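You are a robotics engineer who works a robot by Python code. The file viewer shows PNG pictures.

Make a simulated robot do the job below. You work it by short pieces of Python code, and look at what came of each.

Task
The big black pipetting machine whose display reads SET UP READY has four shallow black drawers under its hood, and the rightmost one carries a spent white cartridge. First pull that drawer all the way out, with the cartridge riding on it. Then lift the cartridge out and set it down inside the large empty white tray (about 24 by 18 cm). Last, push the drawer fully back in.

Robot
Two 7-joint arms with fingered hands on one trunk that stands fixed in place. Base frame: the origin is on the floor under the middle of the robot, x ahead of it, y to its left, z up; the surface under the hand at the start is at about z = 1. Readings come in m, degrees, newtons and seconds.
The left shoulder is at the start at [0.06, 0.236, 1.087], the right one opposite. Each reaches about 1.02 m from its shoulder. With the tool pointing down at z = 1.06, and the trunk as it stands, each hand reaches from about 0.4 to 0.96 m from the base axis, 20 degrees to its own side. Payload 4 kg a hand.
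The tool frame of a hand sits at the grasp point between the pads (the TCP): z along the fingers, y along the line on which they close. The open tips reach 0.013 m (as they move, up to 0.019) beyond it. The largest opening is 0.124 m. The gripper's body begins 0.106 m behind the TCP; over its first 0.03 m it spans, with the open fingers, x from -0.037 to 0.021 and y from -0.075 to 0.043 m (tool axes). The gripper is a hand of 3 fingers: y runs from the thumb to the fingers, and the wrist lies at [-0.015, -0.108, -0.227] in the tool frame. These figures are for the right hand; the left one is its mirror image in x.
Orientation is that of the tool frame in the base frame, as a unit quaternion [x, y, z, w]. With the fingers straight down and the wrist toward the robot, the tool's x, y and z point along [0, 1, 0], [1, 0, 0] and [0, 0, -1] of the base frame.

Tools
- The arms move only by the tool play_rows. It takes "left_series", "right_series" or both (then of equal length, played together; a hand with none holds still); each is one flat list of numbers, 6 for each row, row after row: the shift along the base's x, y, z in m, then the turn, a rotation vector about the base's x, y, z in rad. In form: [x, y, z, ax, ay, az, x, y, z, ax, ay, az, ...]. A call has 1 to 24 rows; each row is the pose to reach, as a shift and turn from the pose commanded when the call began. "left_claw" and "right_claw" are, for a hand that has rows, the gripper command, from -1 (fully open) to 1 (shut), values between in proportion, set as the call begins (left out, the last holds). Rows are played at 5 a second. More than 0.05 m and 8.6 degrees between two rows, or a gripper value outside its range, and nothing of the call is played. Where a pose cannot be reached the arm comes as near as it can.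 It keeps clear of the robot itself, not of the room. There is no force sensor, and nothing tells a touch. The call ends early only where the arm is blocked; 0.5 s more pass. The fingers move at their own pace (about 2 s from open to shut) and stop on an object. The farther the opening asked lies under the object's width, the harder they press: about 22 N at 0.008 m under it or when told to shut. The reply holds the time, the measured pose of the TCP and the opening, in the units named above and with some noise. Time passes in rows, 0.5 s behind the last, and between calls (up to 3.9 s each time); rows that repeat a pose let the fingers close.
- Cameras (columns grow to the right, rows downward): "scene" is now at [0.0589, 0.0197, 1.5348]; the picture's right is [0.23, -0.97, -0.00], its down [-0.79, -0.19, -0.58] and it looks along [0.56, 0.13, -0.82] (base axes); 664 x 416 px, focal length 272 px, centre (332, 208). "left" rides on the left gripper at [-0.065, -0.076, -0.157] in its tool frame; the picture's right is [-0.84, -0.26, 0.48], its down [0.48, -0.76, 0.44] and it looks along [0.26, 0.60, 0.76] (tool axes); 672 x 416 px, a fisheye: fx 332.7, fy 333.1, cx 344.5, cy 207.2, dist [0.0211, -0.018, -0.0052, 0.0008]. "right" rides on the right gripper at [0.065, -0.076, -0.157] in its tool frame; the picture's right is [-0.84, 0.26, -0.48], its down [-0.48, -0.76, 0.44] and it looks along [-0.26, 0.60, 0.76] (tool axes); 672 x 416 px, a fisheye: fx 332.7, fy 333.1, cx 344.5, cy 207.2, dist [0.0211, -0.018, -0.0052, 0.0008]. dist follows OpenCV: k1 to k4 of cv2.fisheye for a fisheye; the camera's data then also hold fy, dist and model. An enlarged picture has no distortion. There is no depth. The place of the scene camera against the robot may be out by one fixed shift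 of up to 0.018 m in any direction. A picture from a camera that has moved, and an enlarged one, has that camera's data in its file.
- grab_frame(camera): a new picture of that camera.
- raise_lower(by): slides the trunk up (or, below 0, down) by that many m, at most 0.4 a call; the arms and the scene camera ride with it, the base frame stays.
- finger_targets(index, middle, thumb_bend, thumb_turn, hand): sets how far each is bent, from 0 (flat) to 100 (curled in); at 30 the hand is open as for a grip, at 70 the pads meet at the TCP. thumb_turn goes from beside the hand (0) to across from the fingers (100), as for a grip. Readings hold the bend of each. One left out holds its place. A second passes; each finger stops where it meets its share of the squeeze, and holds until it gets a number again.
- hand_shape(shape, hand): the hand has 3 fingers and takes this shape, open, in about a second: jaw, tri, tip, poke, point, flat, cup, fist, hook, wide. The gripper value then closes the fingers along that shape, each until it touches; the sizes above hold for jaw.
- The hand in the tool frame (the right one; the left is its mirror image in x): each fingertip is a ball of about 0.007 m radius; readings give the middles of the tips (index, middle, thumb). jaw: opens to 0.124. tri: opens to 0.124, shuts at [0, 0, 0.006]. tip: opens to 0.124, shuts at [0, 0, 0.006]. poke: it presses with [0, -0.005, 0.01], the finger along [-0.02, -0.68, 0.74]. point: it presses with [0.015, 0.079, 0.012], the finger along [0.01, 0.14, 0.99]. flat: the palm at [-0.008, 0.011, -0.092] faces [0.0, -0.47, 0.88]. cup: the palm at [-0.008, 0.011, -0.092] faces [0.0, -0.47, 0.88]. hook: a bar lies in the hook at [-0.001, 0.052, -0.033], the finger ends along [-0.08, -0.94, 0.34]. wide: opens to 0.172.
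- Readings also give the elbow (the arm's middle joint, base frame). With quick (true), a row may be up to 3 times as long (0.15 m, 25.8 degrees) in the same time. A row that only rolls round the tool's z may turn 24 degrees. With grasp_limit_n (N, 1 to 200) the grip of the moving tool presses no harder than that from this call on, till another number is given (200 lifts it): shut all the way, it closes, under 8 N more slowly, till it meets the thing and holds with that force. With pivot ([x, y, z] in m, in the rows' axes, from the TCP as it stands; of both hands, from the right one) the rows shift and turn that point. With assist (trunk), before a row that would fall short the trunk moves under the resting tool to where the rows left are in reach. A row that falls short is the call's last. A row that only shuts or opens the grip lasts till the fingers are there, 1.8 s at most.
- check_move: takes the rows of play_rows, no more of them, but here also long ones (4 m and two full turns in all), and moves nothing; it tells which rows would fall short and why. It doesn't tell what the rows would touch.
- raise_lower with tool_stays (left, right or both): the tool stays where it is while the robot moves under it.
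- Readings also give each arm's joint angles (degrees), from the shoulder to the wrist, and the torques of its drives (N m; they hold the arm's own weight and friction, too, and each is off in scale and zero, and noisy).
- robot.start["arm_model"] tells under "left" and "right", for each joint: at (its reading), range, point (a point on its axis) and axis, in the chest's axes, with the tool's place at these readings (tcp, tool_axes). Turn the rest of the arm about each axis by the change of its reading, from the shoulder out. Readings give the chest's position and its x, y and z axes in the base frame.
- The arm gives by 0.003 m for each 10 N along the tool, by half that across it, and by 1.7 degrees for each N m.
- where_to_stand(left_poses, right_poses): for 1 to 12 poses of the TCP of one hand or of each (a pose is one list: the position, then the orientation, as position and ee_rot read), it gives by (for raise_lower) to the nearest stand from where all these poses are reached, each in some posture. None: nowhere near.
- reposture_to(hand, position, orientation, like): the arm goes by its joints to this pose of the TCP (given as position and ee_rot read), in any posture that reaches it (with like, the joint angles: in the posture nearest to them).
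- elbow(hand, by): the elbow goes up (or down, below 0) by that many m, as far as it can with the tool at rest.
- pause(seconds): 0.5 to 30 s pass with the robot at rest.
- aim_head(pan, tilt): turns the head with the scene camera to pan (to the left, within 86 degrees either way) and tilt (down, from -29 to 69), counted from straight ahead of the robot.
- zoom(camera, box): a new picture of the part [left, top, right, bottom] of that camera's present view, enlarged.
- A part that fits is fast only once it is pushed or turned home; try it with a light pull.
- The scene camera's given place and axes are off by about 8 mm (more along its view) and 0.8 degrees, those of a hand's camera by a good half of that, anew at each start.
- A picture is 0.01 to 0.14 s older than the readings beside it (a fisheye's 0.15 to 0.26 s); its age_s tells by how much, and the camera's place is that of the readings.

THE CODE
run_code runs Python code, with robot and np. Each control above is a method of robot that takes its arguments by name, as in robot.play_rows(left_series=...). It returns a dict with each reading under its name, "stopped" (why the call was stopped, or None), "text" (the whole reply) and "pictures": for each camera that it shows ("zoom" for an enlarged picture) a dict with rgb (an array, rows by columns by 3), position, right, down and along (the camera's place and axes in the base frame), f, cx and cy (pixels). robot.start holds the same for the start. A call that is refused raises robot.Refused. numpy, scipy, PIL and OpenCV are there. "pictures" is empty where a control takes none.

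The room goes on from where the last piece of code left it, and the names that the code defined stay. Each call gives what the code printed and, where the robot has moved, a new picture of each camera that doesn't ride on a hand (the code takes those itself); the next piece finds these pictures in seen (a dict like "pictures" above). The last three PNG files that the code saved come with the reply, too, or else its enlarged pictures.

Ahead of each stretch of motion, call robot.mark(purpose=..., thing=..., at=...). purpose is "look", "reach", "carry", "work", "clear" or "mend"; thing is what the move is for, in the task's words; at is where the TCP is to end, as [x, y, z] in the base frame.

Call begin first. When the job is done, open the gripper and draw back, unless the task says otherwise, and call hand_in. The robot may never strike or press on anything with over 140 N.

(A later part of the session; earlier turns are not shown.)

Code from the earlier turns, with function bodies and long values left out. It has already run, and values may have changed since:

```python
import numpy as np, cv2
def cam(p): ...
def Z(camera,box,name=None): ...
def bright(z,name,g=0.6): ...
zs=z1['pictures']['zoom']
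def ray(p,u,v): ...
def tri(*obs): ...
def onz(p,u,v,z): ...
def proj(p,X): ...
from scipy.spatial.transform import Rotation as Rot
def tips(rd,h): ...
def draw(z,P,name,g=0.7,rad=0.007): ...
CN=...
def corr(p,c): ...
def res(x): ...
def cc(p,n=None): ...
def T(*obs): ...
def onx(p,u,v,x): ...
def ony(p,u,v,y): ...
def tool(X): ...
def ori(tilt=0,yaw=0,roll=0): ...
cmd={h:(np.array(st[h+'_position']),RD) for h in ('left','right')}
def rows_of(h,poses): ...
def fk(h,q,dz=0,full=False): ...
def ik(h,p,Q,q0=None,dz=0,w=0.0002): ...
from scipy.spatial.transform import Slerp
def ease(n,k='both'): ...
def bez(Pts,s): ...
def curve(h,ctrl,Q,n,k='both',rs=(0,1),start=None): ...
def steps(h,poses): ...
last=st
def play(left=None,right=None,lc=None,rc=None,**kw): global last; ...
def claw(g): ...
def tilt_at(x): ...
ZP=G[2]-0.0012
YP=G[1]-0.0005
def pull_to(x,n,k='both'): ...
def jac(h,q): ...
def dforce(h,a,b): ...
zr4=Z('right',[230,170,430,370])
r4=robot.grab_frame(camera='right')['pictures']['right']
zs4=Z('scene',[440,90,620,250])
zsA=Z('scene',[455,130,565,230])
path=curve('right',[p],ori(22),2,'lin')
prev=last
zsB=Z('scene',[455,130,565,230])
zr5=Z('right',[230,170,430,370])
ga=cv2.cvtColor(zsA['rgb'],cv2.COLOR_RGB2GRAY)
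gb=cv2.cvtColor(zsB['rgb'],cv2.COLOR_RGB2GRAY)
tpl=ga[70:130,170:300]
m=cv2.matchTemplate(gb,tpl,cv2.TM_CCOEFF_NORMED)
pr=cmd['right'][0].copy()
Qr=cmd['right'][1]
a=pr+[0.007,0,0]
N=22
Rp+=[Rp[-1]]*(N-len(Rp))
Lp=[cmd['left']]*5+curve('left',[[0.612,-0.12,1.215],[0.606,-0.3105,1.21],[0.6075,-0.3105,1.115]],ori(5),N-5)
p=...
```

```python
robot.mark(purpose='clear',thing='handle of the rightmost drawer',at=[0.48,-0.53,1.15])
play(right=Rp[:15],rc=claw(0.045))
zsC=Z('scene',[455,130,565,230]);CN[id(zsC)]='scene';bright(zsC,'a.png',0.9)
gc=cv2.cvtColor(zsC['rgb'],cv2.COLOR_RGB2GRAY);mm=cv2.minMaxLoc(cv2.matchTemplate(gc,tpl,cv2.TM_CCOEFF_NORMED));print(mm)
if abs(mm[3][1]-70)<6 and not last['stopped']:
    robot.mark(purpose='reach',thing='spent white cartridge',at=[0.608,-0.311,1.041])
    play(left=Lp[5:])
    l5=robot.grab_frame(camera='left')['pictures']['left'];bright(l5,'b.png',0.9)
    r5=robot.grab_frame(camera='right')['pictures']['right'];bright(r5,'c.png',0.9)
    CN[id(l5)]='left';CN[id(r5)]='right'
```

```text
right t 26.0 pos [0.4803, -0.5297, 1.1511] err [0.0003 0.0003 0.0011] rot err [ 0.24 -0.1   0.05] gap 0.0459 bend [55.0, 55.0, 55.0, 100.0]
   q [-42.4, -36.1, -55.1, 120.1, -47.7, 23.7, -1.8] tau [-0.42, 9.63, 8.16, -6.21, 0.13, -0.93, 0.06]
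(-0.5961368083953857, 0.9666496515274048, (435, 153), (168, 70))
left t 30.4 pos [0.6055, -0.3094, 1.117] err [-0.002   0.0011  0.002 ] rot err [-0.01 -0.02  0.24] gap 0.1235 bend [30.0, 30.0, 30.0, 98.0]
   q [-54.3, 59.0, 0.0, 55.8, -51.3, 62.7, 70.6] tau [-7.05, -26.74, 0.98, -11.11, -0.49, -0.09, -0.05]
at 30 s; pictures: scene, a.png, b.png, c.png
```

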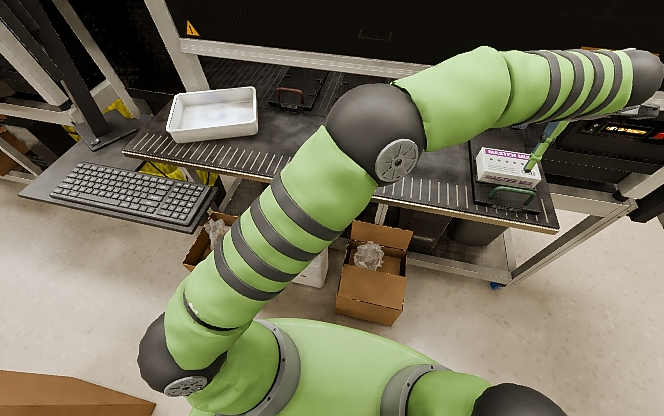

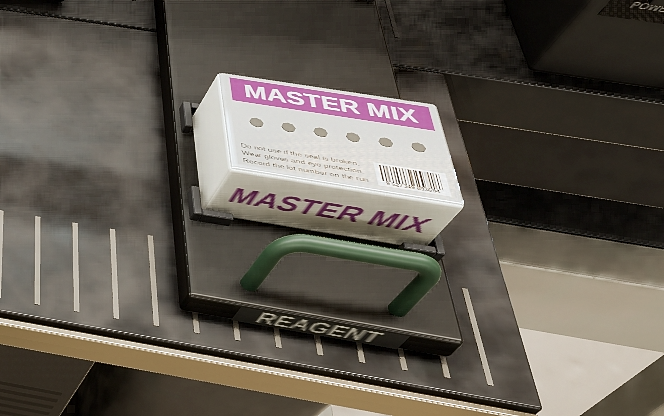

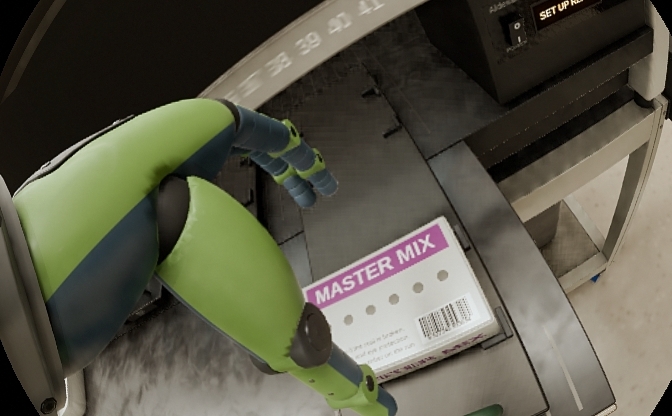

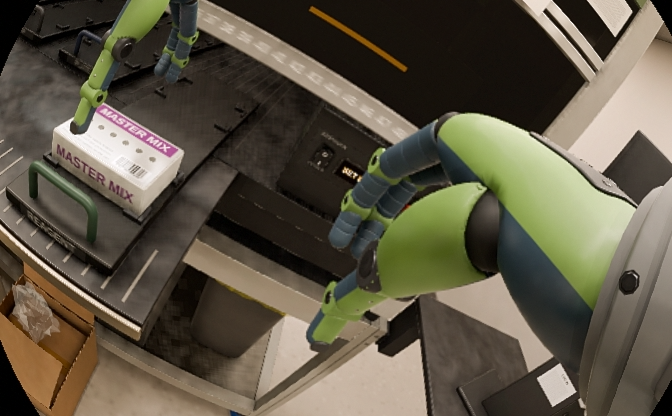

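```python
zl6=Z('left',[290,190,530,400]);CN[id(zl6)]='left'
zr6=Z('right',[20,20,220,250]);CN[id(zr6)]='right'
Bx=[[0.568,-0.248,1.055],[0.568,-0.373,1.055],[0.649,-0.373,1.055],[0.649,-0.248,1.055]]
draw(cc(zl6),Bx,'a.png',g=1,rad=0.002)
draw(cc(zr6),Bx+list(tips(last,'left')),'b.png',g=1,rad=0.002)
draw(cc(zsC),Bx,'c.png',g=1,rad=0.002)
```

```text
a.png [ 82.3 531.8] 7.1
a.png [512.6 358.9] 8.4
a.png [370.1 106.2] 6.5
a.png [ 45.  274.6] 5.7
b.png [268.6 522.9] 2.4
b.png [422.6 598.9] 2.2
b.png [465.8 564.7] 1.7
b.png [350.9 502.2] 1.9
b.png [443.9 483.5] 1.8
b.png [428.1 473.6] 1.9
b.png [320.3 520.2] 2.9
c.png [228.7 169.5] 3.5
c.png [461.1 206.4] 3.5
c.png [434.4 107.5] 3.3
c.png [217.6  75.4] 3.2
at 30 s; pictures: a.png, b.png, c.png
```

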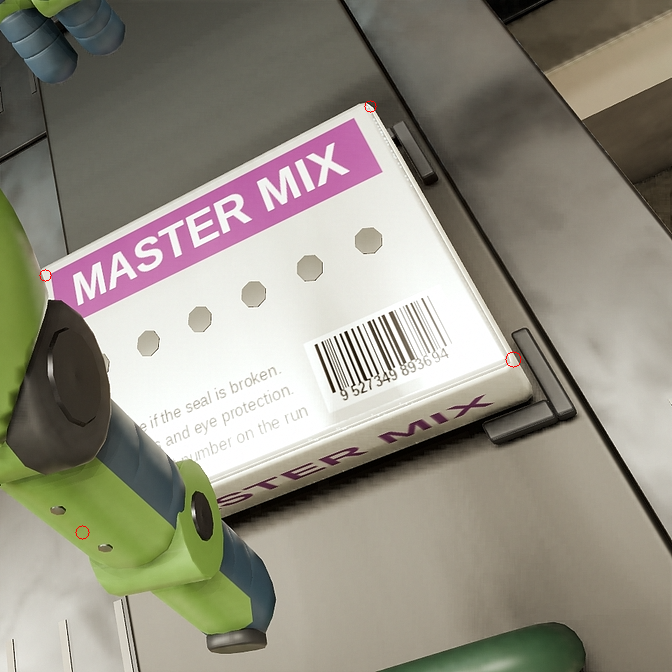

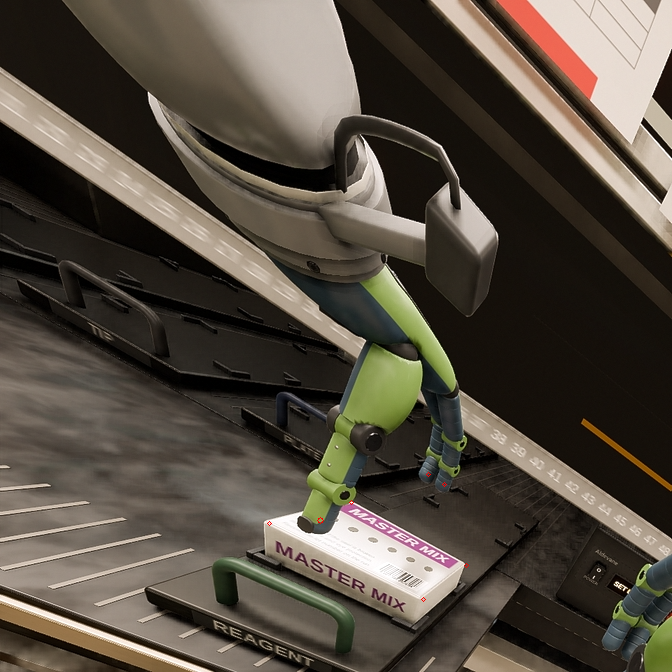

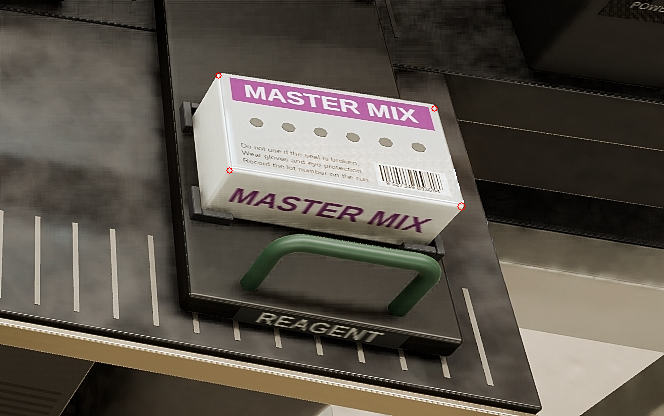

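```python
GC=np.array([0.6095,-0.3115,1.0395])
robot.mark(purpose='reach',thing='spent white cartridge',at=[0.608,-0.311,1.041])
play(left=curve('left',[[0.6095,-0.3115,1.08],GC],ori(5),7))
play(left=[cmd['left']],lc=1)
print(last['left_fingertips'])
zr7=Z('right',[30,80,200,250]);CN[id(zr7)]='right';bright(zr7,'a.png',0.9)
l7=robot.grab_frame(camera='left')['pictures']['left'];bright(l7,'b.png',1);CN[id(l7)]='left'
zs7=Z('scene',[455,110,575,230]);CN[id(zs7)]='scene';bright(zs7,'c.png',0.9)
```

```text
left t 32.4 pos [0.6075, -0.3102, 1.04] err [-0.002   0.0013  0.0005] rot err [0.07 0.06 0.25] gap 0.1235 bend [30.0, 30.0, 30.0, 98.0]
   q [-53.4, 61.1, -0.8, 63.4, -55.6, 55.7, 78.7] tau [-6.99, -27.05, 1.02, -11.25, -0.45, 0.02, -0.06]
left t 34.5 pos [0.6055, -0.3092, 1.0401] err [-0.004   0.0023  0.0006] rot err [-0.01 -0.19  0.16] gap 0.093 bend [40.0, 40.0, 41.0, 99.0]
   q [-53.5, 61.0, -0.8, 63.6, -55.7, 55.6, 78.8] tau [-5.83, -26.88, -0.29, -10.25, -0.71, 0.04, 0.02]
[[-0.007, 0.0526, 0.0054], [0.0083, 0.0543, 0.0059], [0.0009, -0.0545, 0.0055]]
at 35 s; pictures: scene, a.png, b.png, c.png
```

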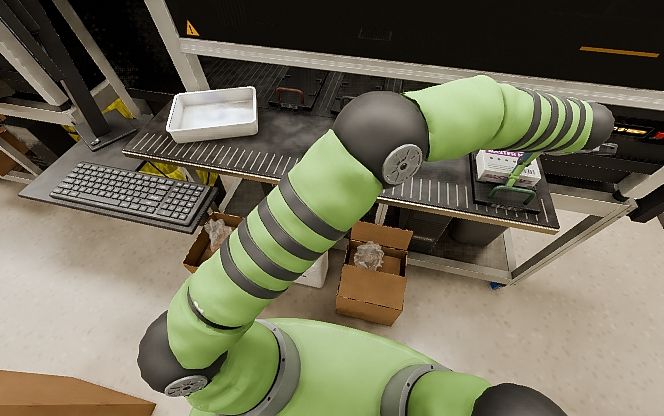

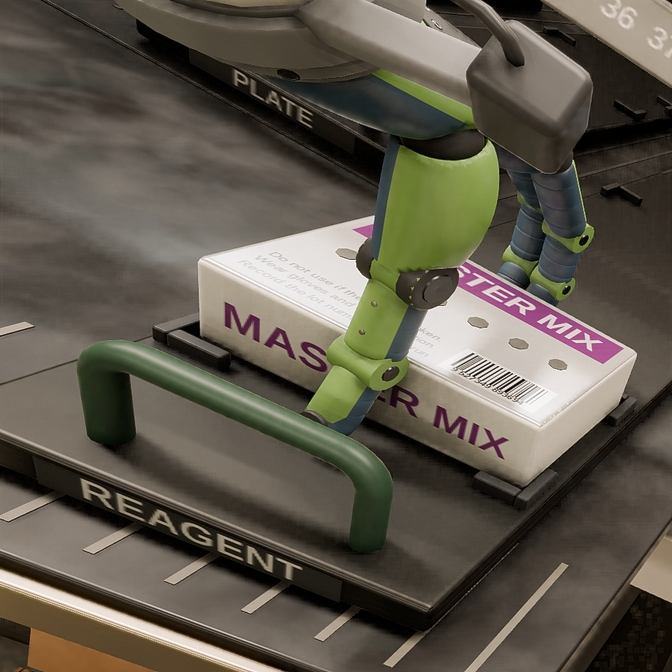

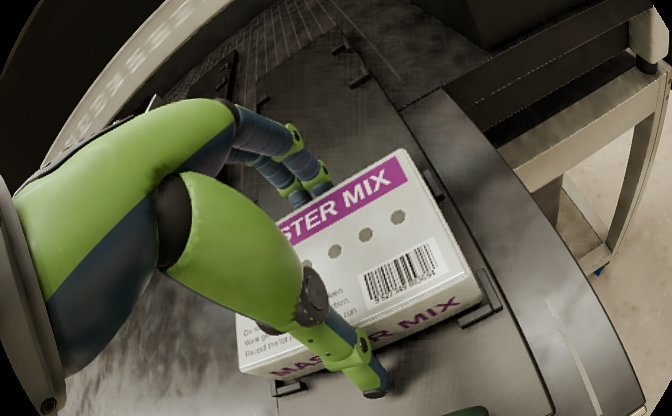

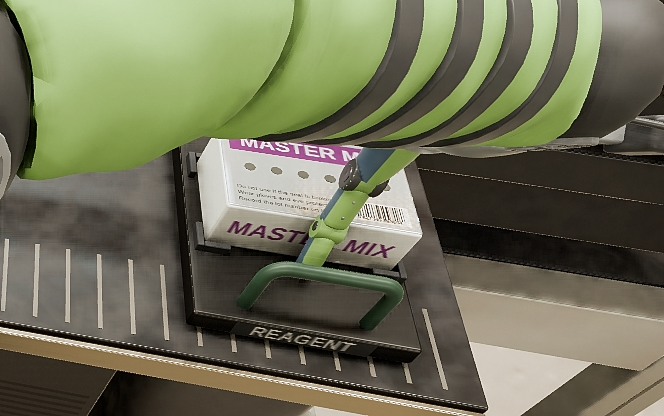

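```python
print('drawer FL',onz(cc(zs7),188,312,1.014),'label BR',onz(cc(zr7),336,603,1.003),'legL',onz(cc(zr7),111,440,1.015))
robot.mark(purpose='carry',thing='spent white cartridge',at=[0.66,0.517,1.03])
p=cmd['left'][0]
play(left=curve('left',[p+[-0.001,0,0.03],p+[-0.002,0,0.06]],ori(5),7))
print(last['left_fingertips'])
zr8=Z('right',[30,50,200,250]);CN[id(zr8)]='right';bright(zr8,'a.png',0.9)
l8=robot.grab_frame(camera='left')['pictures']['left'];bright(l8,'b.png',1);CN[id(l8)]='left'
zt8=Z('scene',[150,70,280,160]);CN[id(zt8)]='scene';bright(zt8,'c.png',1)
```

```text
drawer FL [ 0.5054 -0.2348  1.014 ] label BR [ 0.5002 -0.3536  1.003 ] legL [ 0.5168 -0.2693  1.015 ]
left t 36.4 pos [0.6044, -0.3108, 1.0999] err [-0.0031  0.0007  0.0004] rot err [ 0.15 -0.02  0.25] gap 0.0929 bend [40.0, 40.0, 40.0, 99.0]
   q [-53.8, 59.3, 0.7, 57.6, -52.8, 61.5, 72.5] tau [-7.38, -28.14, 1.1, -12.17, -0.75, -0.18, 0.0]
[[-0.007, 0.0526, 0.0054], [0.0091, 0.0526, 0.0047], [0.0, -0.0527, 0.0068]]
at 36 s; pictures: scene, a.png, b.png, c.png
```

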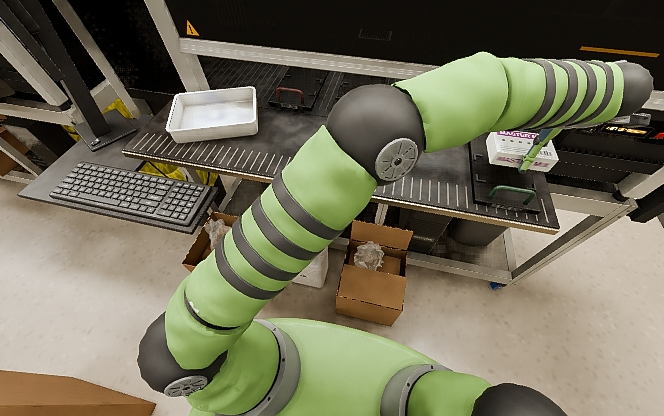

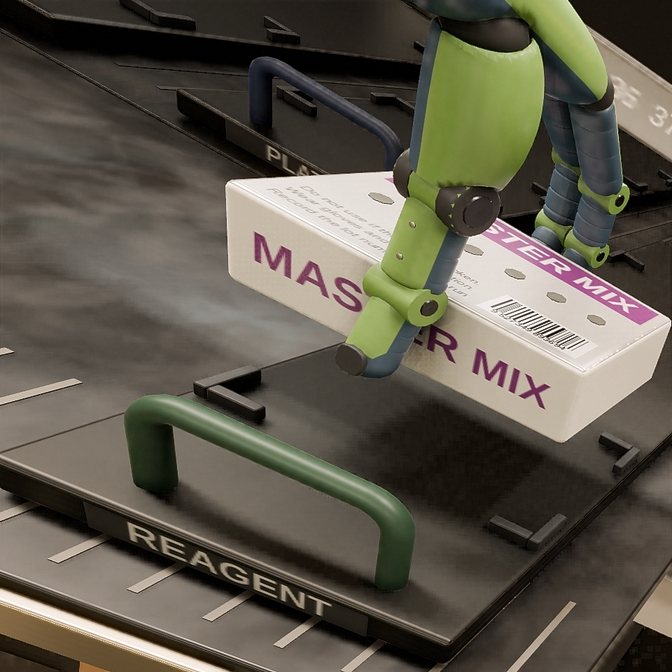

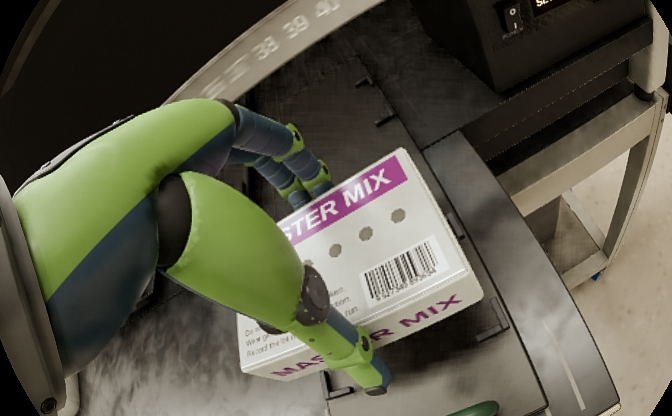

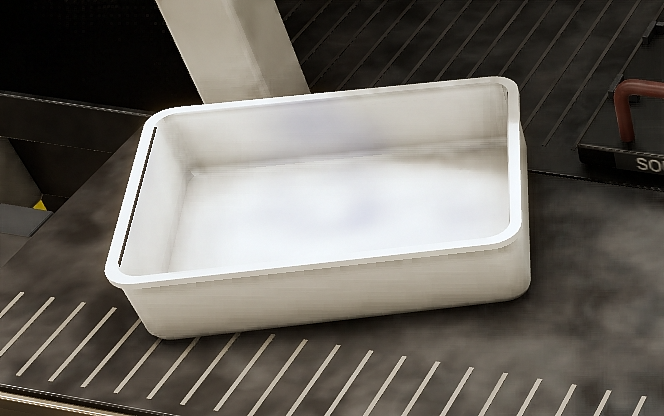

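```python
def trap(n,a=4):
    v=np.minimum(np.minimum((np.arange(n)+0.5)/a,(n-np.arange(n)-0.5)/a),1);return np.cumsum(v)/v.sum()
def curve_arc(h,ctrl,Q,n,a=4,start=None,rs=(0,1)):
    p,R_=start or cmd[h];sl=Slerp([0,1],Rot.concatenate([R_,Q]))
    ss=np.linspace(0,1,400);Ps=np.array([bez([p]+list(ctrl),s) for s in ss]);L=np.r_[0,np.cumsum(np.linalg.norm(np.diff(Ps,axis=0),axis=1))];L/=L[-1]
    out=[]
    for u in np.clip(trap(n,a),0,1):
        w=float(np.clip((u-rs[0])/(rs[1]-rs[0]),0,1));out.append((bez([p]+list(ctrl),np.interp(u,L,ss)),sl(w)))
    return out
TC=np.array([0.654,0.514])
path=curve_arc('left',[[0.60,-0.25,1.135],[0.59,0.40,1.15],[TC[0],TC[1],1.105]],ori(5,22),24)
print(steps('left',path));print(np.array([p for p,_ in path]).round(3)[::3])
ck=robot.check_move(left_series=rows_of('left',path+[(np.r_[TC,1.03],ori(5,22))][:0]))['text'];print(ck)
if 'every row' in ck:
    robot.mark(purpose='carry',thing='spent white cartridge',at=[0.654,0.514,1.029])
    play(left=path)
    l9=robot.grab_frame(camera='left')['pictures']['left'];CN[id(l9)]='left'
    rim=[[0.6991,0.6691,1.05],[0.7937,0.44,1.05],[0.6211,0.3638,1.05],[0.5272,0.5967,1.05]]
    draw(cc(l9),rim,'a.png',g=1,rad=0.003)
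    zt9=Z('scene',[140,30,300,160]);CN[id(zt9)]='scene';bright(zt9,'b.png',1)
```

```text
(np.float64(0.0418), np.float64(1.1))
[[ 0.607 -0.307  1.102]
 [ 0.604 -0.23   1.116]
 [ 0.602 -0.105  1.126]
 [ 0.603  0.02   1.131]
 [ 0.606  0.145  1.133]
 [ 0.612  0.27   1.131]
 [ 0.624  0.395  1.125]
 [ 0.646  0.496  1.111]]
every row is in reach
left fingertips at the last pose, as now bent (base frame): [[0.705, 0.528, 1.105], [0.698, 0.544, 1.105], [0.604, 0.496, 1.095]]
left t 42.4 pos [0.6525, 0.5162, 1.1052] err [-0.0015  0.0022  0.0002] rot err [ 0.12 -0.01 -0.3 ] gap 0.0924 bend [41.0, 40.0, 41.0, 99.0]
   q [1.1, 13.3, -20.3, 94.8, -26.3, 24.7, 14.7] tau [-7.12, -17.27, 2.24, -11.58, 0.0, -0.97, 0.05]
a.png [240.8 264.8] 3.2
a.png [474.7 124.7] 4.0
a.png [628.5 329.6] 8.1
a.png [264.6 466.5] 5.3
at 42 s; pictures: scene, a.png, b.png
```

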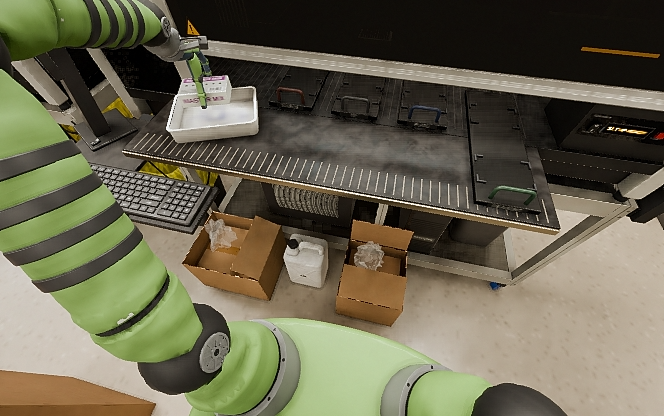

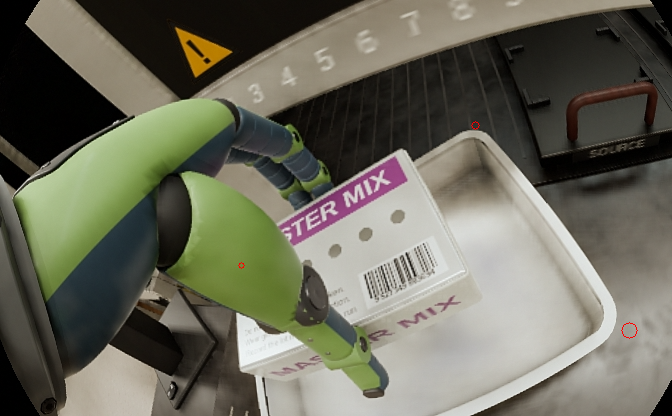

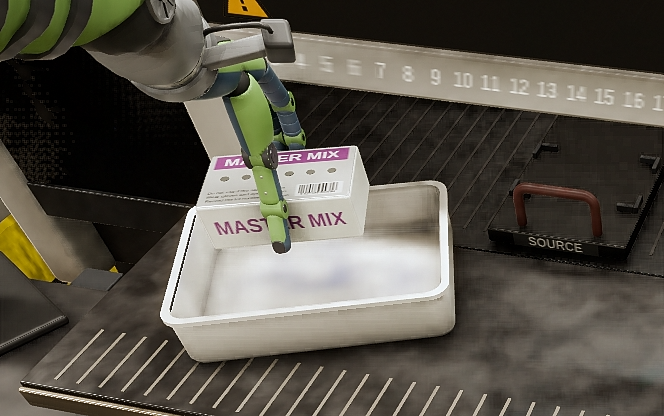

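```python
Y=Rot.from_euler('z',22,degrees=True);pl=np.array(last['left_position'])
def loc(X): return Y.inv().apply(np.array(X)-[pl[0],pl[1],0]).round(4)
print('corner FR',T((l9,474,133),(zt9,443,183)),'corner NR',T((l9,615,325),(zt9,446,292)))
for nm,u,v in (('far inner',440,153),('near inner',500,390),('near inner',570,352),('right inner',545,215),('left inner',268,405)):
    print(nm,loc(onz(cc(l9),u,v,1.051)))
for nm,u,v in (('far inner',400,188),('near inner',300,308),('right inner',440,240),('left inner',184,262)):
    print('scene',nm,loc(onz(cc(zt9),u,v,1.051)))
print('box',[loc(T(a,b)[0]) for a,b in (((l9,403,149),(zt9,357,146)),((l9,469,273),(zt9,352,195)),((l9,483,298),(zt9,364,235)))])
```

```text
corner FR (array([0.7882, 0.4416, 1.048 ]), [0.0012, 0.0012]) corner NR (array([0.6261, 0.371 , 1.0491]), [0.0008, 0.0008])
far inner [ 0.0939 -0.0861  1.051 ]
near inner [-0.0788 -0.0506  1.051 ]
near inner [-0.0782 -0.0936  1.051 ]
right inner [ 0.0025 -0.1223  1.051 ]
left inner [-0.0387  0.107   1.051 ]
scene far inner [ 0.0923 -0.079   1.051 ]
scene near inner [-8.310e-02  6.000e-04  1.051e+00]
scene right inner [-0.0018 -0.1197  1.051 ]
scene left inner [0.0012 0.1132 1.051 ]
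box [array([ 0.042 , -0.0631,  1.1233]), array([-0.0363, -0.0635,  1.123 ]), array([-0.0361, -0.0626,  1.0853])]
at 42 s; pictures: none, as the robot has not moved
```

```python
pT=cmd['left'][0]+Y.apply([0.002,-0.004,0]);pT[2]=1.0275
robot.mark(purpose='carry',thing='spent white cartridge',at=[float(pT[0]),float(pT[1]),1.028])
prev=last
ss=1-(1-ease(9))**1.2
play(left=[(cmd['left'][0]+(pT-cmd['left'][0])*s,ori(5,22)) for s in ss])
print(dforce('left',prev,last),last['left_fingertips'])
l10=robot.grab_frame(camera='left')['pictures']['left'];CN[id(l10)]='left';bright(l10,'a.png',1.2)
zt10=Z('scene',[150,55,280,155]);CN[id(zt10)]='scene';bright(zt10,'b.png',1.2)
zl10=Z('left',[350,180,560,390]);CN[id(zl10)]='left';bright(zl10,'c.png',1.5)
```

```text
left t 44.4 pos [0.6558, 0.5137, 1.0292] err [-0.0016  0.0027  0.0017] rot err [ 0.12 -0.01 -0.3 ] gap 0.0923 bend [41.0, 40.0, 40.0, 99.0]
   q [1.2, 18.3, -23.6, 100.2, -28.8, 14.1, 18.8] tau [-7.49, -17.99, 1.64, -11.12, 0.01, -0.96, 0.06]
[-2.2 -0.6  1.3] [[-0.0088, 0.0517, 0.005], [0.0095, 0.0523, 0.0061], [0.0007, -0.0539, 0.0061]]
at 44 s; pictures: scene, a.png, b.png, c.png
```

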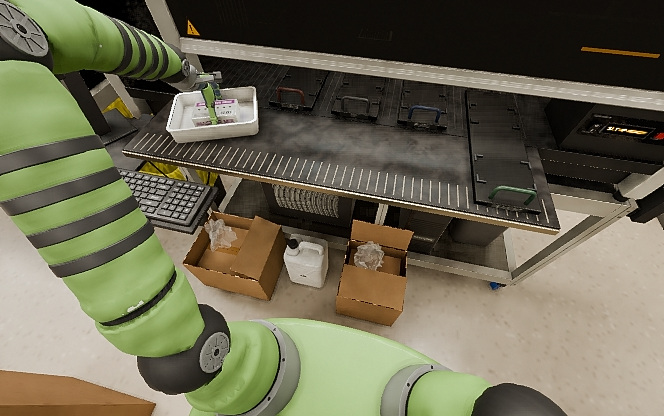

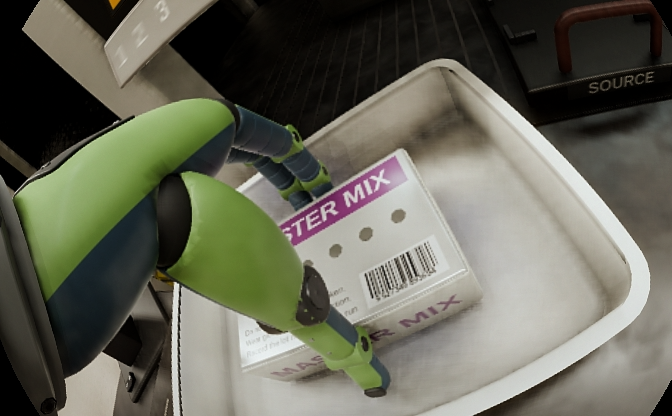

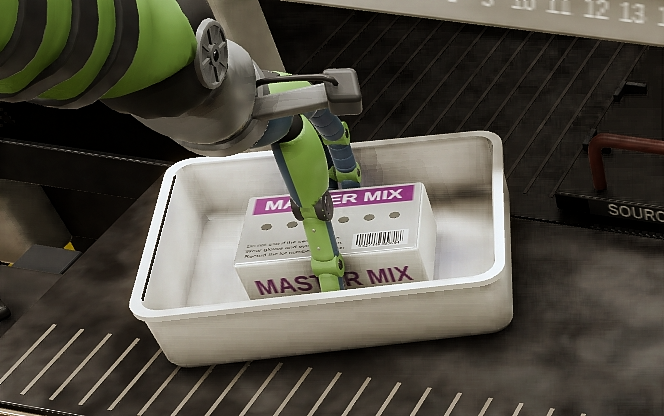

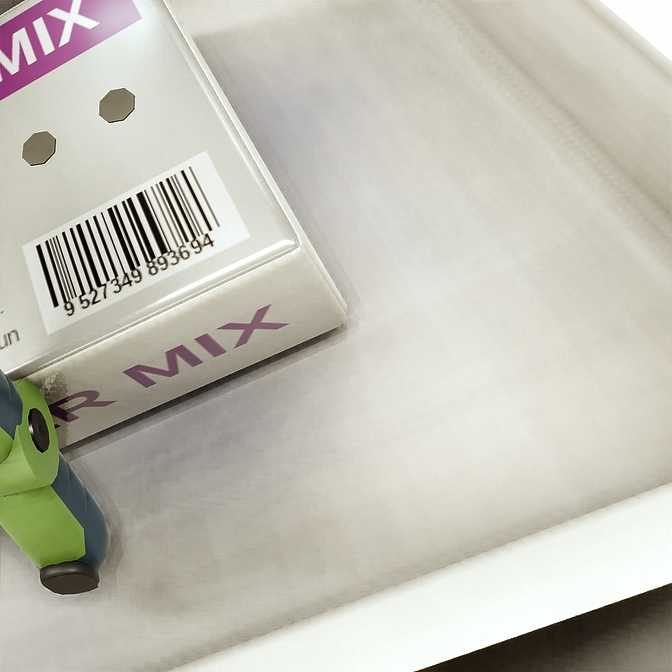

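```python
p,Q=cmd['left'];a=p+[0,0,-0.001]
path=[(a,Q)]*4+curve('left',[a+[0,0,0.07],a+[0,0,0.11],[0.59,0.488,1.16]],Q,10,start=(a,Q))
print(np.array([p for p,_ in path]).round(3))
robot.mark(purpose='clear',thing='spent white cartridge',at=[0.59,0.488,1.16])
play(left=path,lc=claw(0.111))
l11=robot.grab_frame(camera='left')['pictures']['left'];CN[id(l11)]='left';bright(l11,'a.png',1.2)
zt11=Z('scene',[150,70,280,160]);CN[id(zt11)]='scene';bright(zt11,'b.png',1.2)
zr11=Z('right',[0,110,200,310]);CN[id(zr11)]='right'
draw(cc(zr11),[[0.5155,-0.283,1.0565],[0.5155,-0.311,1.0565],[0.5155,-0.339,1.0565],[0.5155,-0.271,1.014],[0.5155,-0.351,1.014]],'c.png',rad=0.0055)
```

```text
[[0.657 0.511 1.027]
 [0.657 0.511 1.027]
 [0.657 0.511 1.027]
 [0.657 0.511 1.027]
 [0.657 0.511 1.032]
 [0.657 0.511 1.047]
 [0.657 0.511 1.068]
 [0.654 0.51  1.09 ]
 [0.649 0.508 1.111]
 [0.639 0.505 1.128]
 [0.625 0.5   1.142]
 [0.609 0.494 1.152]
 [0.596 0.49  1.158]
 [0.59  0.488 1.16 ]]
left t 48.7 pos [0.5869, 0.4906, 1.1595] err [-0.0031  0.0026 -0.0005] rot err [ 0.15 -0.17 -0.3 ] gap 0.111 bend [34.0, 34.0, 35.0, 98.0]
   q [-5.7, 1.2, -21.3, 102.5, -35.3, 31.1, 22.0] tau [-4.84, -9.85, 3.52, -10.95, 0.07, -0.54, -0.04]
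c.png [260.9 252.7] 13.6
c.png [338.9 287.7] 13.1
c.png [411.6 320.4] 12.7
c.png [236.8 311.9] 12.5
c.png [432.7 393.9] 11.4
at 49 s; pictures: scene, a.png, b.png, c.png
```

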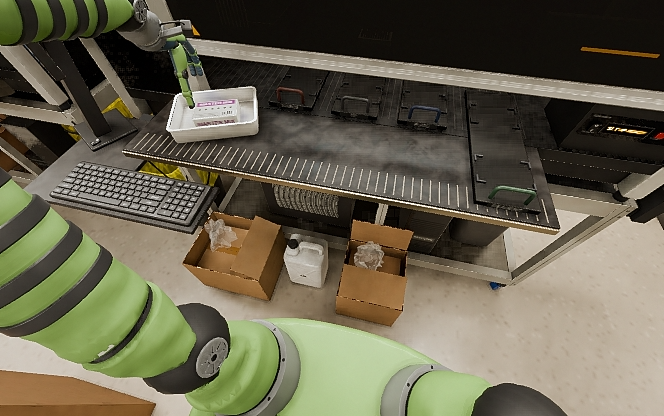

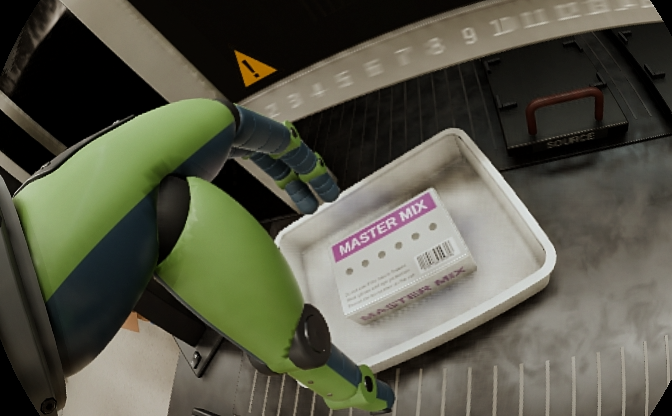

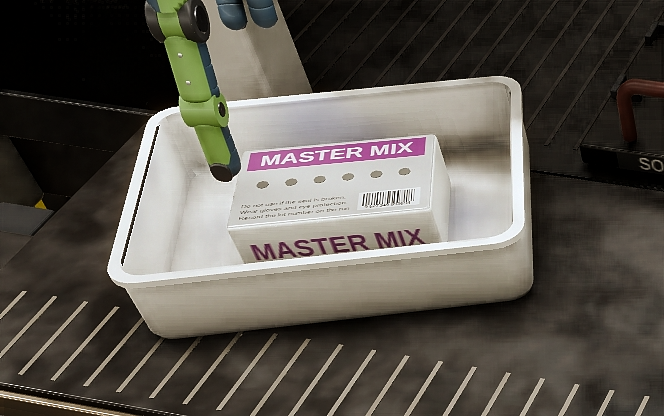

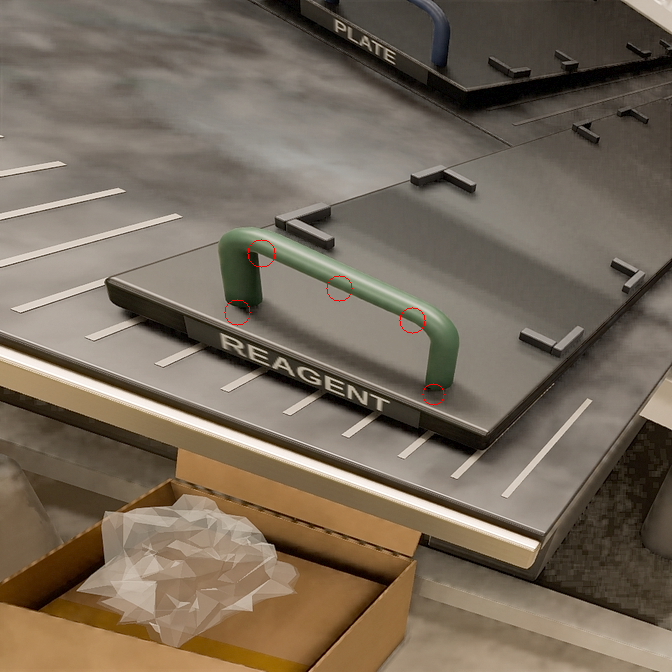

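```python
zs12=Z('scene',[455,130,565,230]);CN[id(zs12)]='scene';bright(zs12,'a.png',0.7)
print('legL',T((zr11,241,299),(zs12,252,283)),'legR',T((zr11,438,383),(zs12,400,309)))
print('drawer FL',onz(cc(zr11),106,279,1.015),'FR',onz(cc(zr11),490,434,1.015))
print('bar',onz(cc(zr11),342,275,1.058))
H=np.array([0.518,-0.3118,1.0540])
app=curve('right',[[0.485,-0.34,1.15],H+[-0.025,0,0.075],H],ori(26),14)
print(steps('right',app),np.array([p for p,_ in app]).round(3))
print(robot.check_move(right_series=rows_of('right',app+[(np.array([x,YP,ZP]),ori(tilt_at(x))) for x in (0.53,0.55,0.58,0.62,0.66,0.7,0.75,0.79)]))['text'])
```

```text
legL (array([ 0.5168, -0.2713,  1.0202]), [0.0008, 0.0008]) legR (array([ 0.5169, -0.3513,  1.0198]), [0.0008, 0.0008])
drawer FL [ 0.5061 -0.2357  1.015 ] FR [ 0.5071 -0.3832  1.015 ]
bar [ 0.5208 -0.3074  1.058 ]
(np.float64(0.0343), np.float64(0.43)) [[ 0.48  -0.522  1.15 ]
 [ 0.481 -0.5    1.15 ]
 [ 0.482 -0.469  1.149]
 [ 0.483 -0.435  1.147]
 [ 0.485 -0.402  1.144]
 [ 0.488 -0.373  1.138]
 [ 0.492 -0.35   1.13 ]
 [ 0.496 -0.333  1.119]
 [ 0.5   -0.322  1.107]
 [ 0.505 -0.316  1.092]
 [ 0.51  -0.313  1.078]
 [ 0.514 -0.312  1.066]
 [ 0.517 -0.312  1.057]
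 [ 0.518 -0.312  1.054]]
every row is in reach
right fingertips at the last pose, as now bent (base frame): [[0.81, -0.304, 1.078], [0.81, -0.321, 1.077], [0.779, -0.312, 1.025]]
at 49 s; pictures: scene, a.png
```

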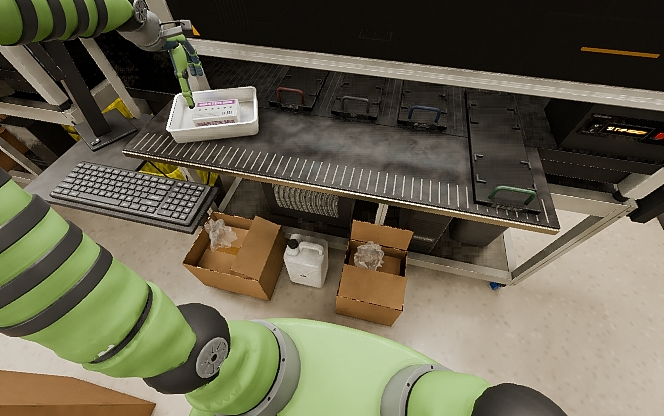

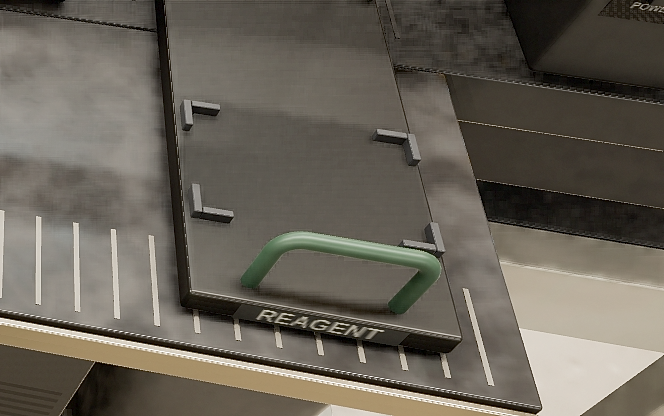

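```python
robot.mark(purpose='reach',thing='handle of the rightmost drawer',at=[0.517,-0.311,1.055])
play(right=app)
if np.linalg.norm(np.array(last['right_position'])-H)<0.005 and not last['stopped']:
    play(right=[cmd['right']],rc=1)
print(last['right_fingertips'],last['right_elbow'])
zr13=Z('right',[230,170,430,370]);CN[id(zr13)]='right';bright(zr13,'a.png')
def push_path(x,n):
    x0=cmd['right'][0][0]
    return [(np.array([x0+(x-x0)*s,H[1],H[2]]),ori(tilt_at(x0+(x-x0)*s))) for s in trap(n,4)]
pp=push_path(0.780,20);print(steps('right',pp))
print(robot.check_move(right_series=rows_of('right',pp))['text'])
```

```text
right t 52.8 pos [0.5175, -0.3119, 1.055] err [-0.0005 -0.0001  0.001 ] rot err [-0.08 -0.07 -0.02] gap 0.0459 bend [55.0, 55.0, 55.0, 100.0]
   q [65.0, -12.5, 51.0, 145.7, -20.2, -24.9, 3.0] tau [-2.79, -7.18, 1.25, -6.2, -0.05, -1.09, 0.08]
right t 54.8 pos [0.5179, -0.31, 1.0532] err [-0.0001  0.0018 -0.0008] rot err [-0.08  0.09 -0.02] gap 0.0072 bend [68.0, 68.0, 68.0, 100.0]
   q [65.2, -12.4, 51.2, 145.8, -20.0, -24.9, 2.8] tau [-2.67, -7.78, 1.57, -9.3, 0.28, -2.23, 0.04]
[[0.0077, 0.0101, 0.0045], [-0.0098, 0.0105, 0.0048], [-0.0018, -0.0093, 0.0078]] [0.0636, -0.3076, 1.478]
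(np.float64(0.0164), np.float64(2.97))
every row is in reach
right fingertips at the last pose, as now bent (base frame): [[0.789, -0.303, 1.062], [0.789, -0.32, 1.061], [0.782, -0.312, 1.044]]
at 55 s; pictures: scene, a.png
```

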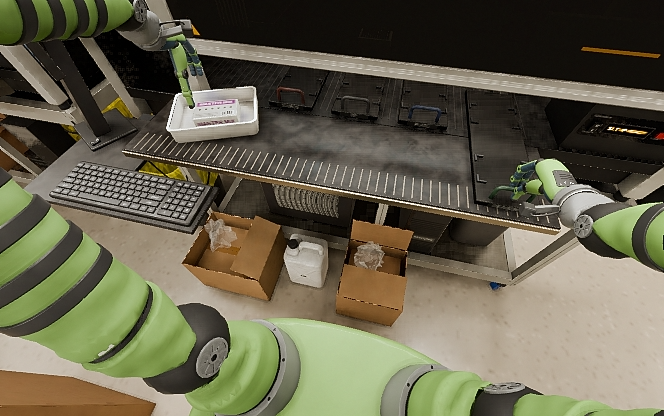

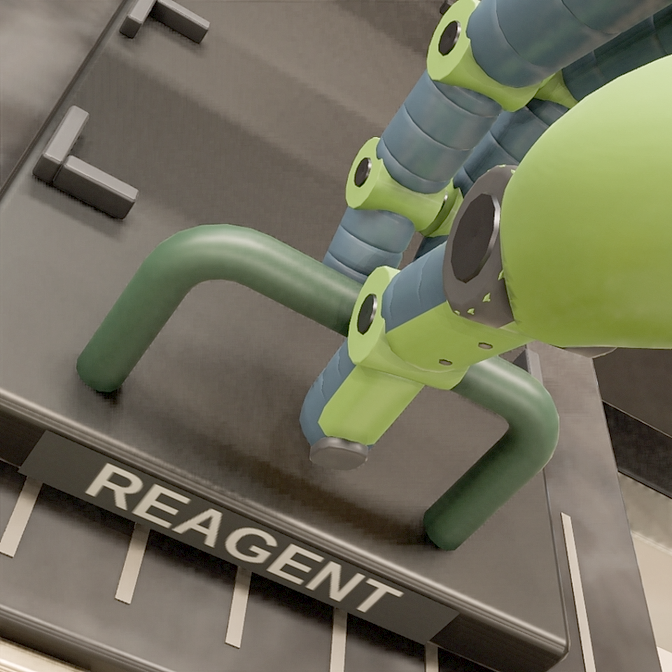

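```python
x0=cmd['right'][0][0]
v=np.minimum(np.minimum((np.arange(22)+0.5)/3,(22-np.arange(22)-0.5)/6),1);ss=np.cumsum(v)/v.sum()
pp=[(np.array([x0+(0.790-x0)*s,H[1],H[2]]),ori(tilt_at(x0+(0.790-x0)*s))) for s in ss]
robot.mark(purpose='work',thing='rightmost drawer, pushed back in',at=[0.789,-0.311,1.055])
play(right=pp)
print(last['right_fingertips'])
zr14=Z('right',[230,170,430,370]);CN[id(zr14)]='right';bright(zr14,'a.png')
zs14=Z('scene',[440,70,560,150]);CN[id(zs14)]='scene';bright(zs14,'b.png')
zr15=Z('right',[100,200,420,416]);CN[id(zr15)]='right';bright(zr15,'c.png')
```

```text
right t 59.7 pos [0.7888, -0.3108, 1.0529] err [-0.0012  0.001  -0.0011] rot err [0.07 0.45 0.04] gap 0.0058 bend [70.0, 70.0, 67.0, 100.0]
   q [48.9, 43.9, 50.4, 113.8, -12.7, -54.5, -44.6] tau [-9.93, -28.7, 16.08, -10.74, -2.45, -3.85, 0.19]
[[0.0066, 0.0091, 0.0042], [-0.009, 0.007, 0.0052], [0.0, -0.0099, 0.0084]]
at 60 s; pictures: scene, a.png, b.png, c.png
```

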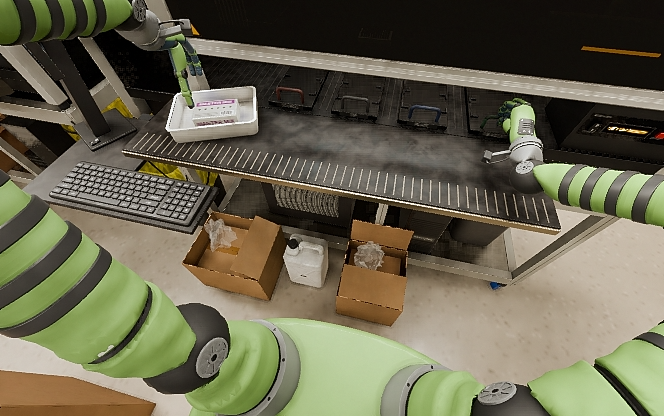

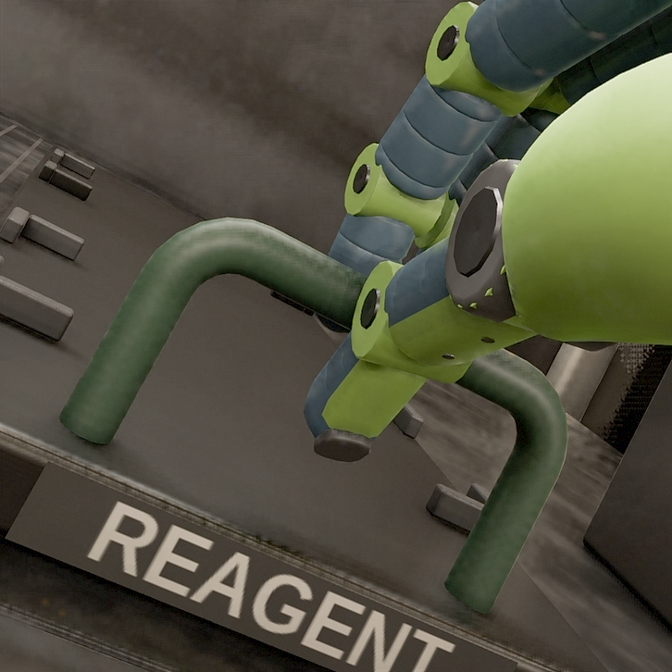

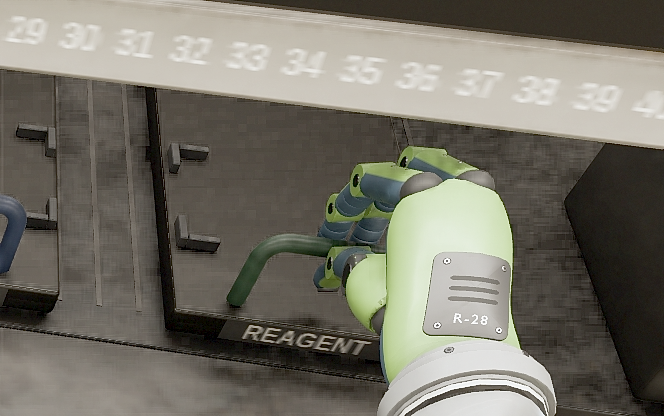

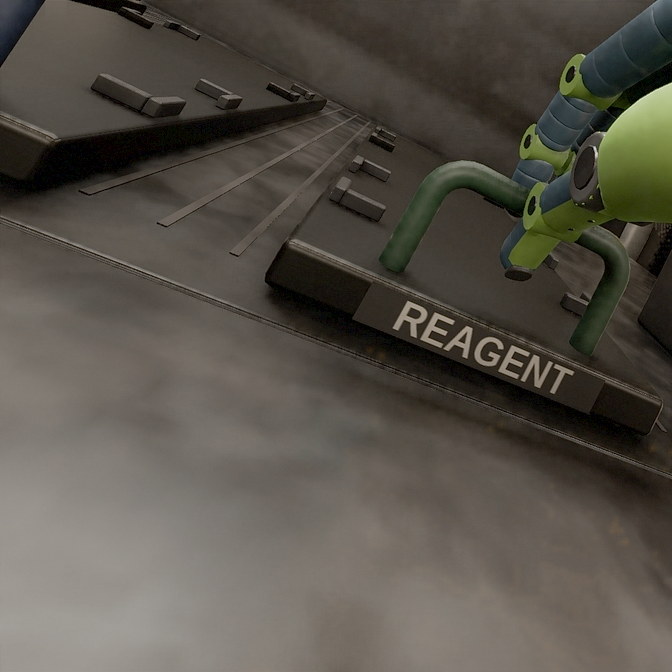

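```python
p,Q=cmd['right'];a=p+[-0.002,0,0.0012]
path=[(a,Q)]*4
path+=curve('right',[a+[-0.06,0,0.008],[0.69,-0.312,1.066],[0.655,-0.312,1.10]],ori(47),9,start=(a,Q),rs=(0.45,1))
print(steps('right',path))
for q,Qq in path: print(q.round(3),(q+Qq.apply([0,0.047,-0.09])).round(3))
robot.mark(purpose='clear',thing='handle of the rightmost drawer',at=[0.56,-0.34,1.2])
play(right=path,rc=claw(0.038))
if not last['stopped']:
    play(right=curve('right',[[0.60,-0.32,1.15],[0.56,-0.34,1.2]],ori(20),9),rc=-1)
zs16=Z('scene',[440,70,560,150]);CN[id(zs16)]='scene';bright(zs16,'a.png',0.6)
zs17=Z('scene',[150,55,560,190]);bright(zs17,'b.png',0.7)
r17=robot.grab_frame(camera='right')['pictures']['right'];bright(r17,'c.png',0.7)
g0_=cv2.cvtColor(zs['rgb'],cv2.COLOR_RGB2GRAY);g1_=cv2.cvtColor(zs16['rgb'],cv2.COLOR_RGB2GRAY)
for nm,(x,y,w,h) in (('REAGENT label',(215,315,180,50)),('PLATE drawer',(0,190,65,125)),('hood numbers',(150,25,250,70))):
    m=cv2.minMaxLoc(cv2.matchTemplate(g1_,g0_[y:y+h,x:x+w],cv2.TM_CCOEFF_NORMED));print(nm,round(m[1],2),m[3][0]-x,m[3][1]-y)
```

```text
(np.float64(0.0228), np.float64(3.16))
[ 0.788 -0.312  1.055] [ 0.737 -0.312  1.143]
[ 0.788 -0.312  1.055] [ 0.737 -0.312  1.143]
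[ 0.788 -0.312  1.055] [ 0.737 -0.312  1.143]
[ 0.788 -0.312  1.055] [ 0.737 -0.312  1.143]
[ 0.782 -0.312  1.056] [ 0.73  -0.312  1.144]
[ 0.766 -0.312  1.058] [ 0.715 -0.312  1.146]
[ 0.745 -0.312  1.061] [ 0.694 -0.312  1.149]
[ 0.723 -0.312  1.065] [ 0.672 -0.312  1.153]
[ 0.702 -0.312  1.071] [ 0.654 -0.312  1.161]
[ 0.683 -0.312  1.079] [ 0.641 -0.312  1.172]
[ 0.668 -0.312  1.089] [ 0.63  -0.312  1.183]
[ 0.659 -0.312  1.097] [ 0.624 -0.312  1.192]
[ 0.655 -0.312  1.1  ] [ 0.621 -0.312  1.196]
right t 62.7 pos [0.6556, -0.3103, 1.1] err [0.0006 0.0017 0.    ] rot err [ 0.11  0.07 -0.04] gap 0.0368 bend [57.0, 58.0, 58.0, 100.0]
   q [62.7, 16.5, 59.7, 133.4, -0.9, -46.0, -33.7] tau [-3.83, -14.6, 5.91, -5.1, -0.36, -0.85, 0.09]
right t 65.3 pos [0.5601, -0.3387, 1.2021] err [0.0001 0.0013 0.0021] rot err [-0.15 -0.19 -0.11] gap 0.1169 bend [30.0, 30.0, 9.0, 98.0]
   q [10.4, -12.3, 7.2, 121.1, -31.3, 14.1, 12.9] tau [-2.02, -7.93, 3.73, -8.63, 0.04, -0.85, 0.02]
REAGENT label 0.98 1 1
PLATE drawer 0.92 1 1
hood numbers 0.96 1 1
at 67 s; pictures: scene, a.png, b.png, c.png
```

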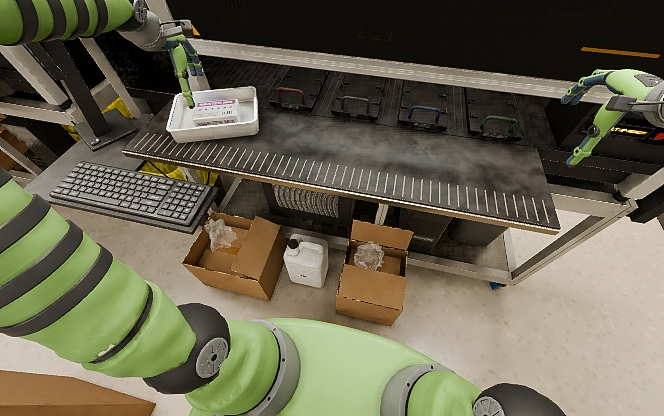

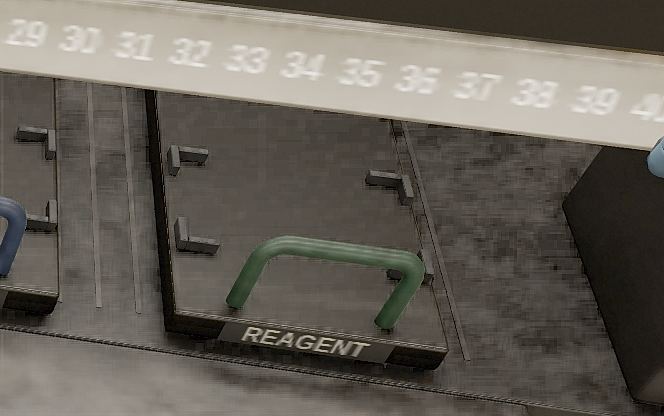

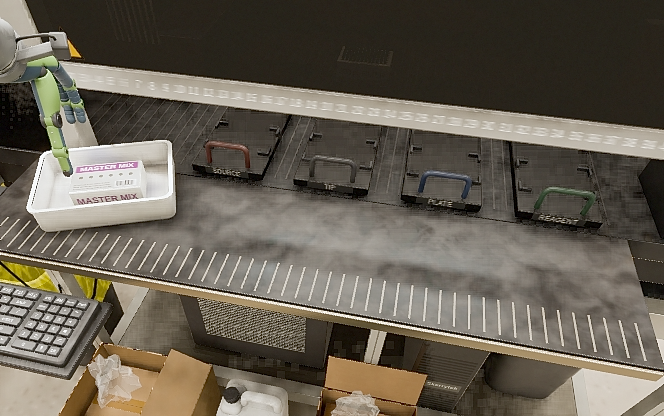

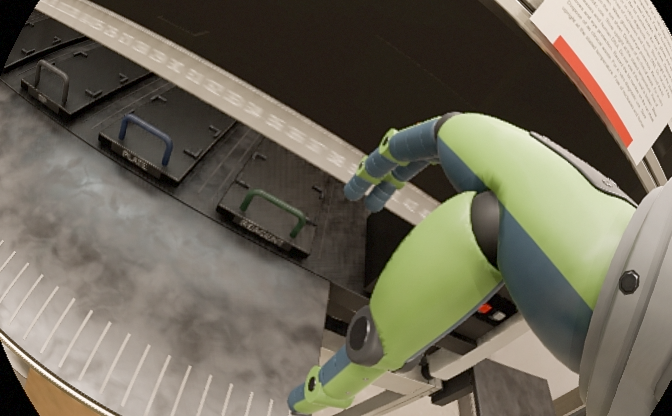

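Request:
hand_in()

```text
Handed in.
```

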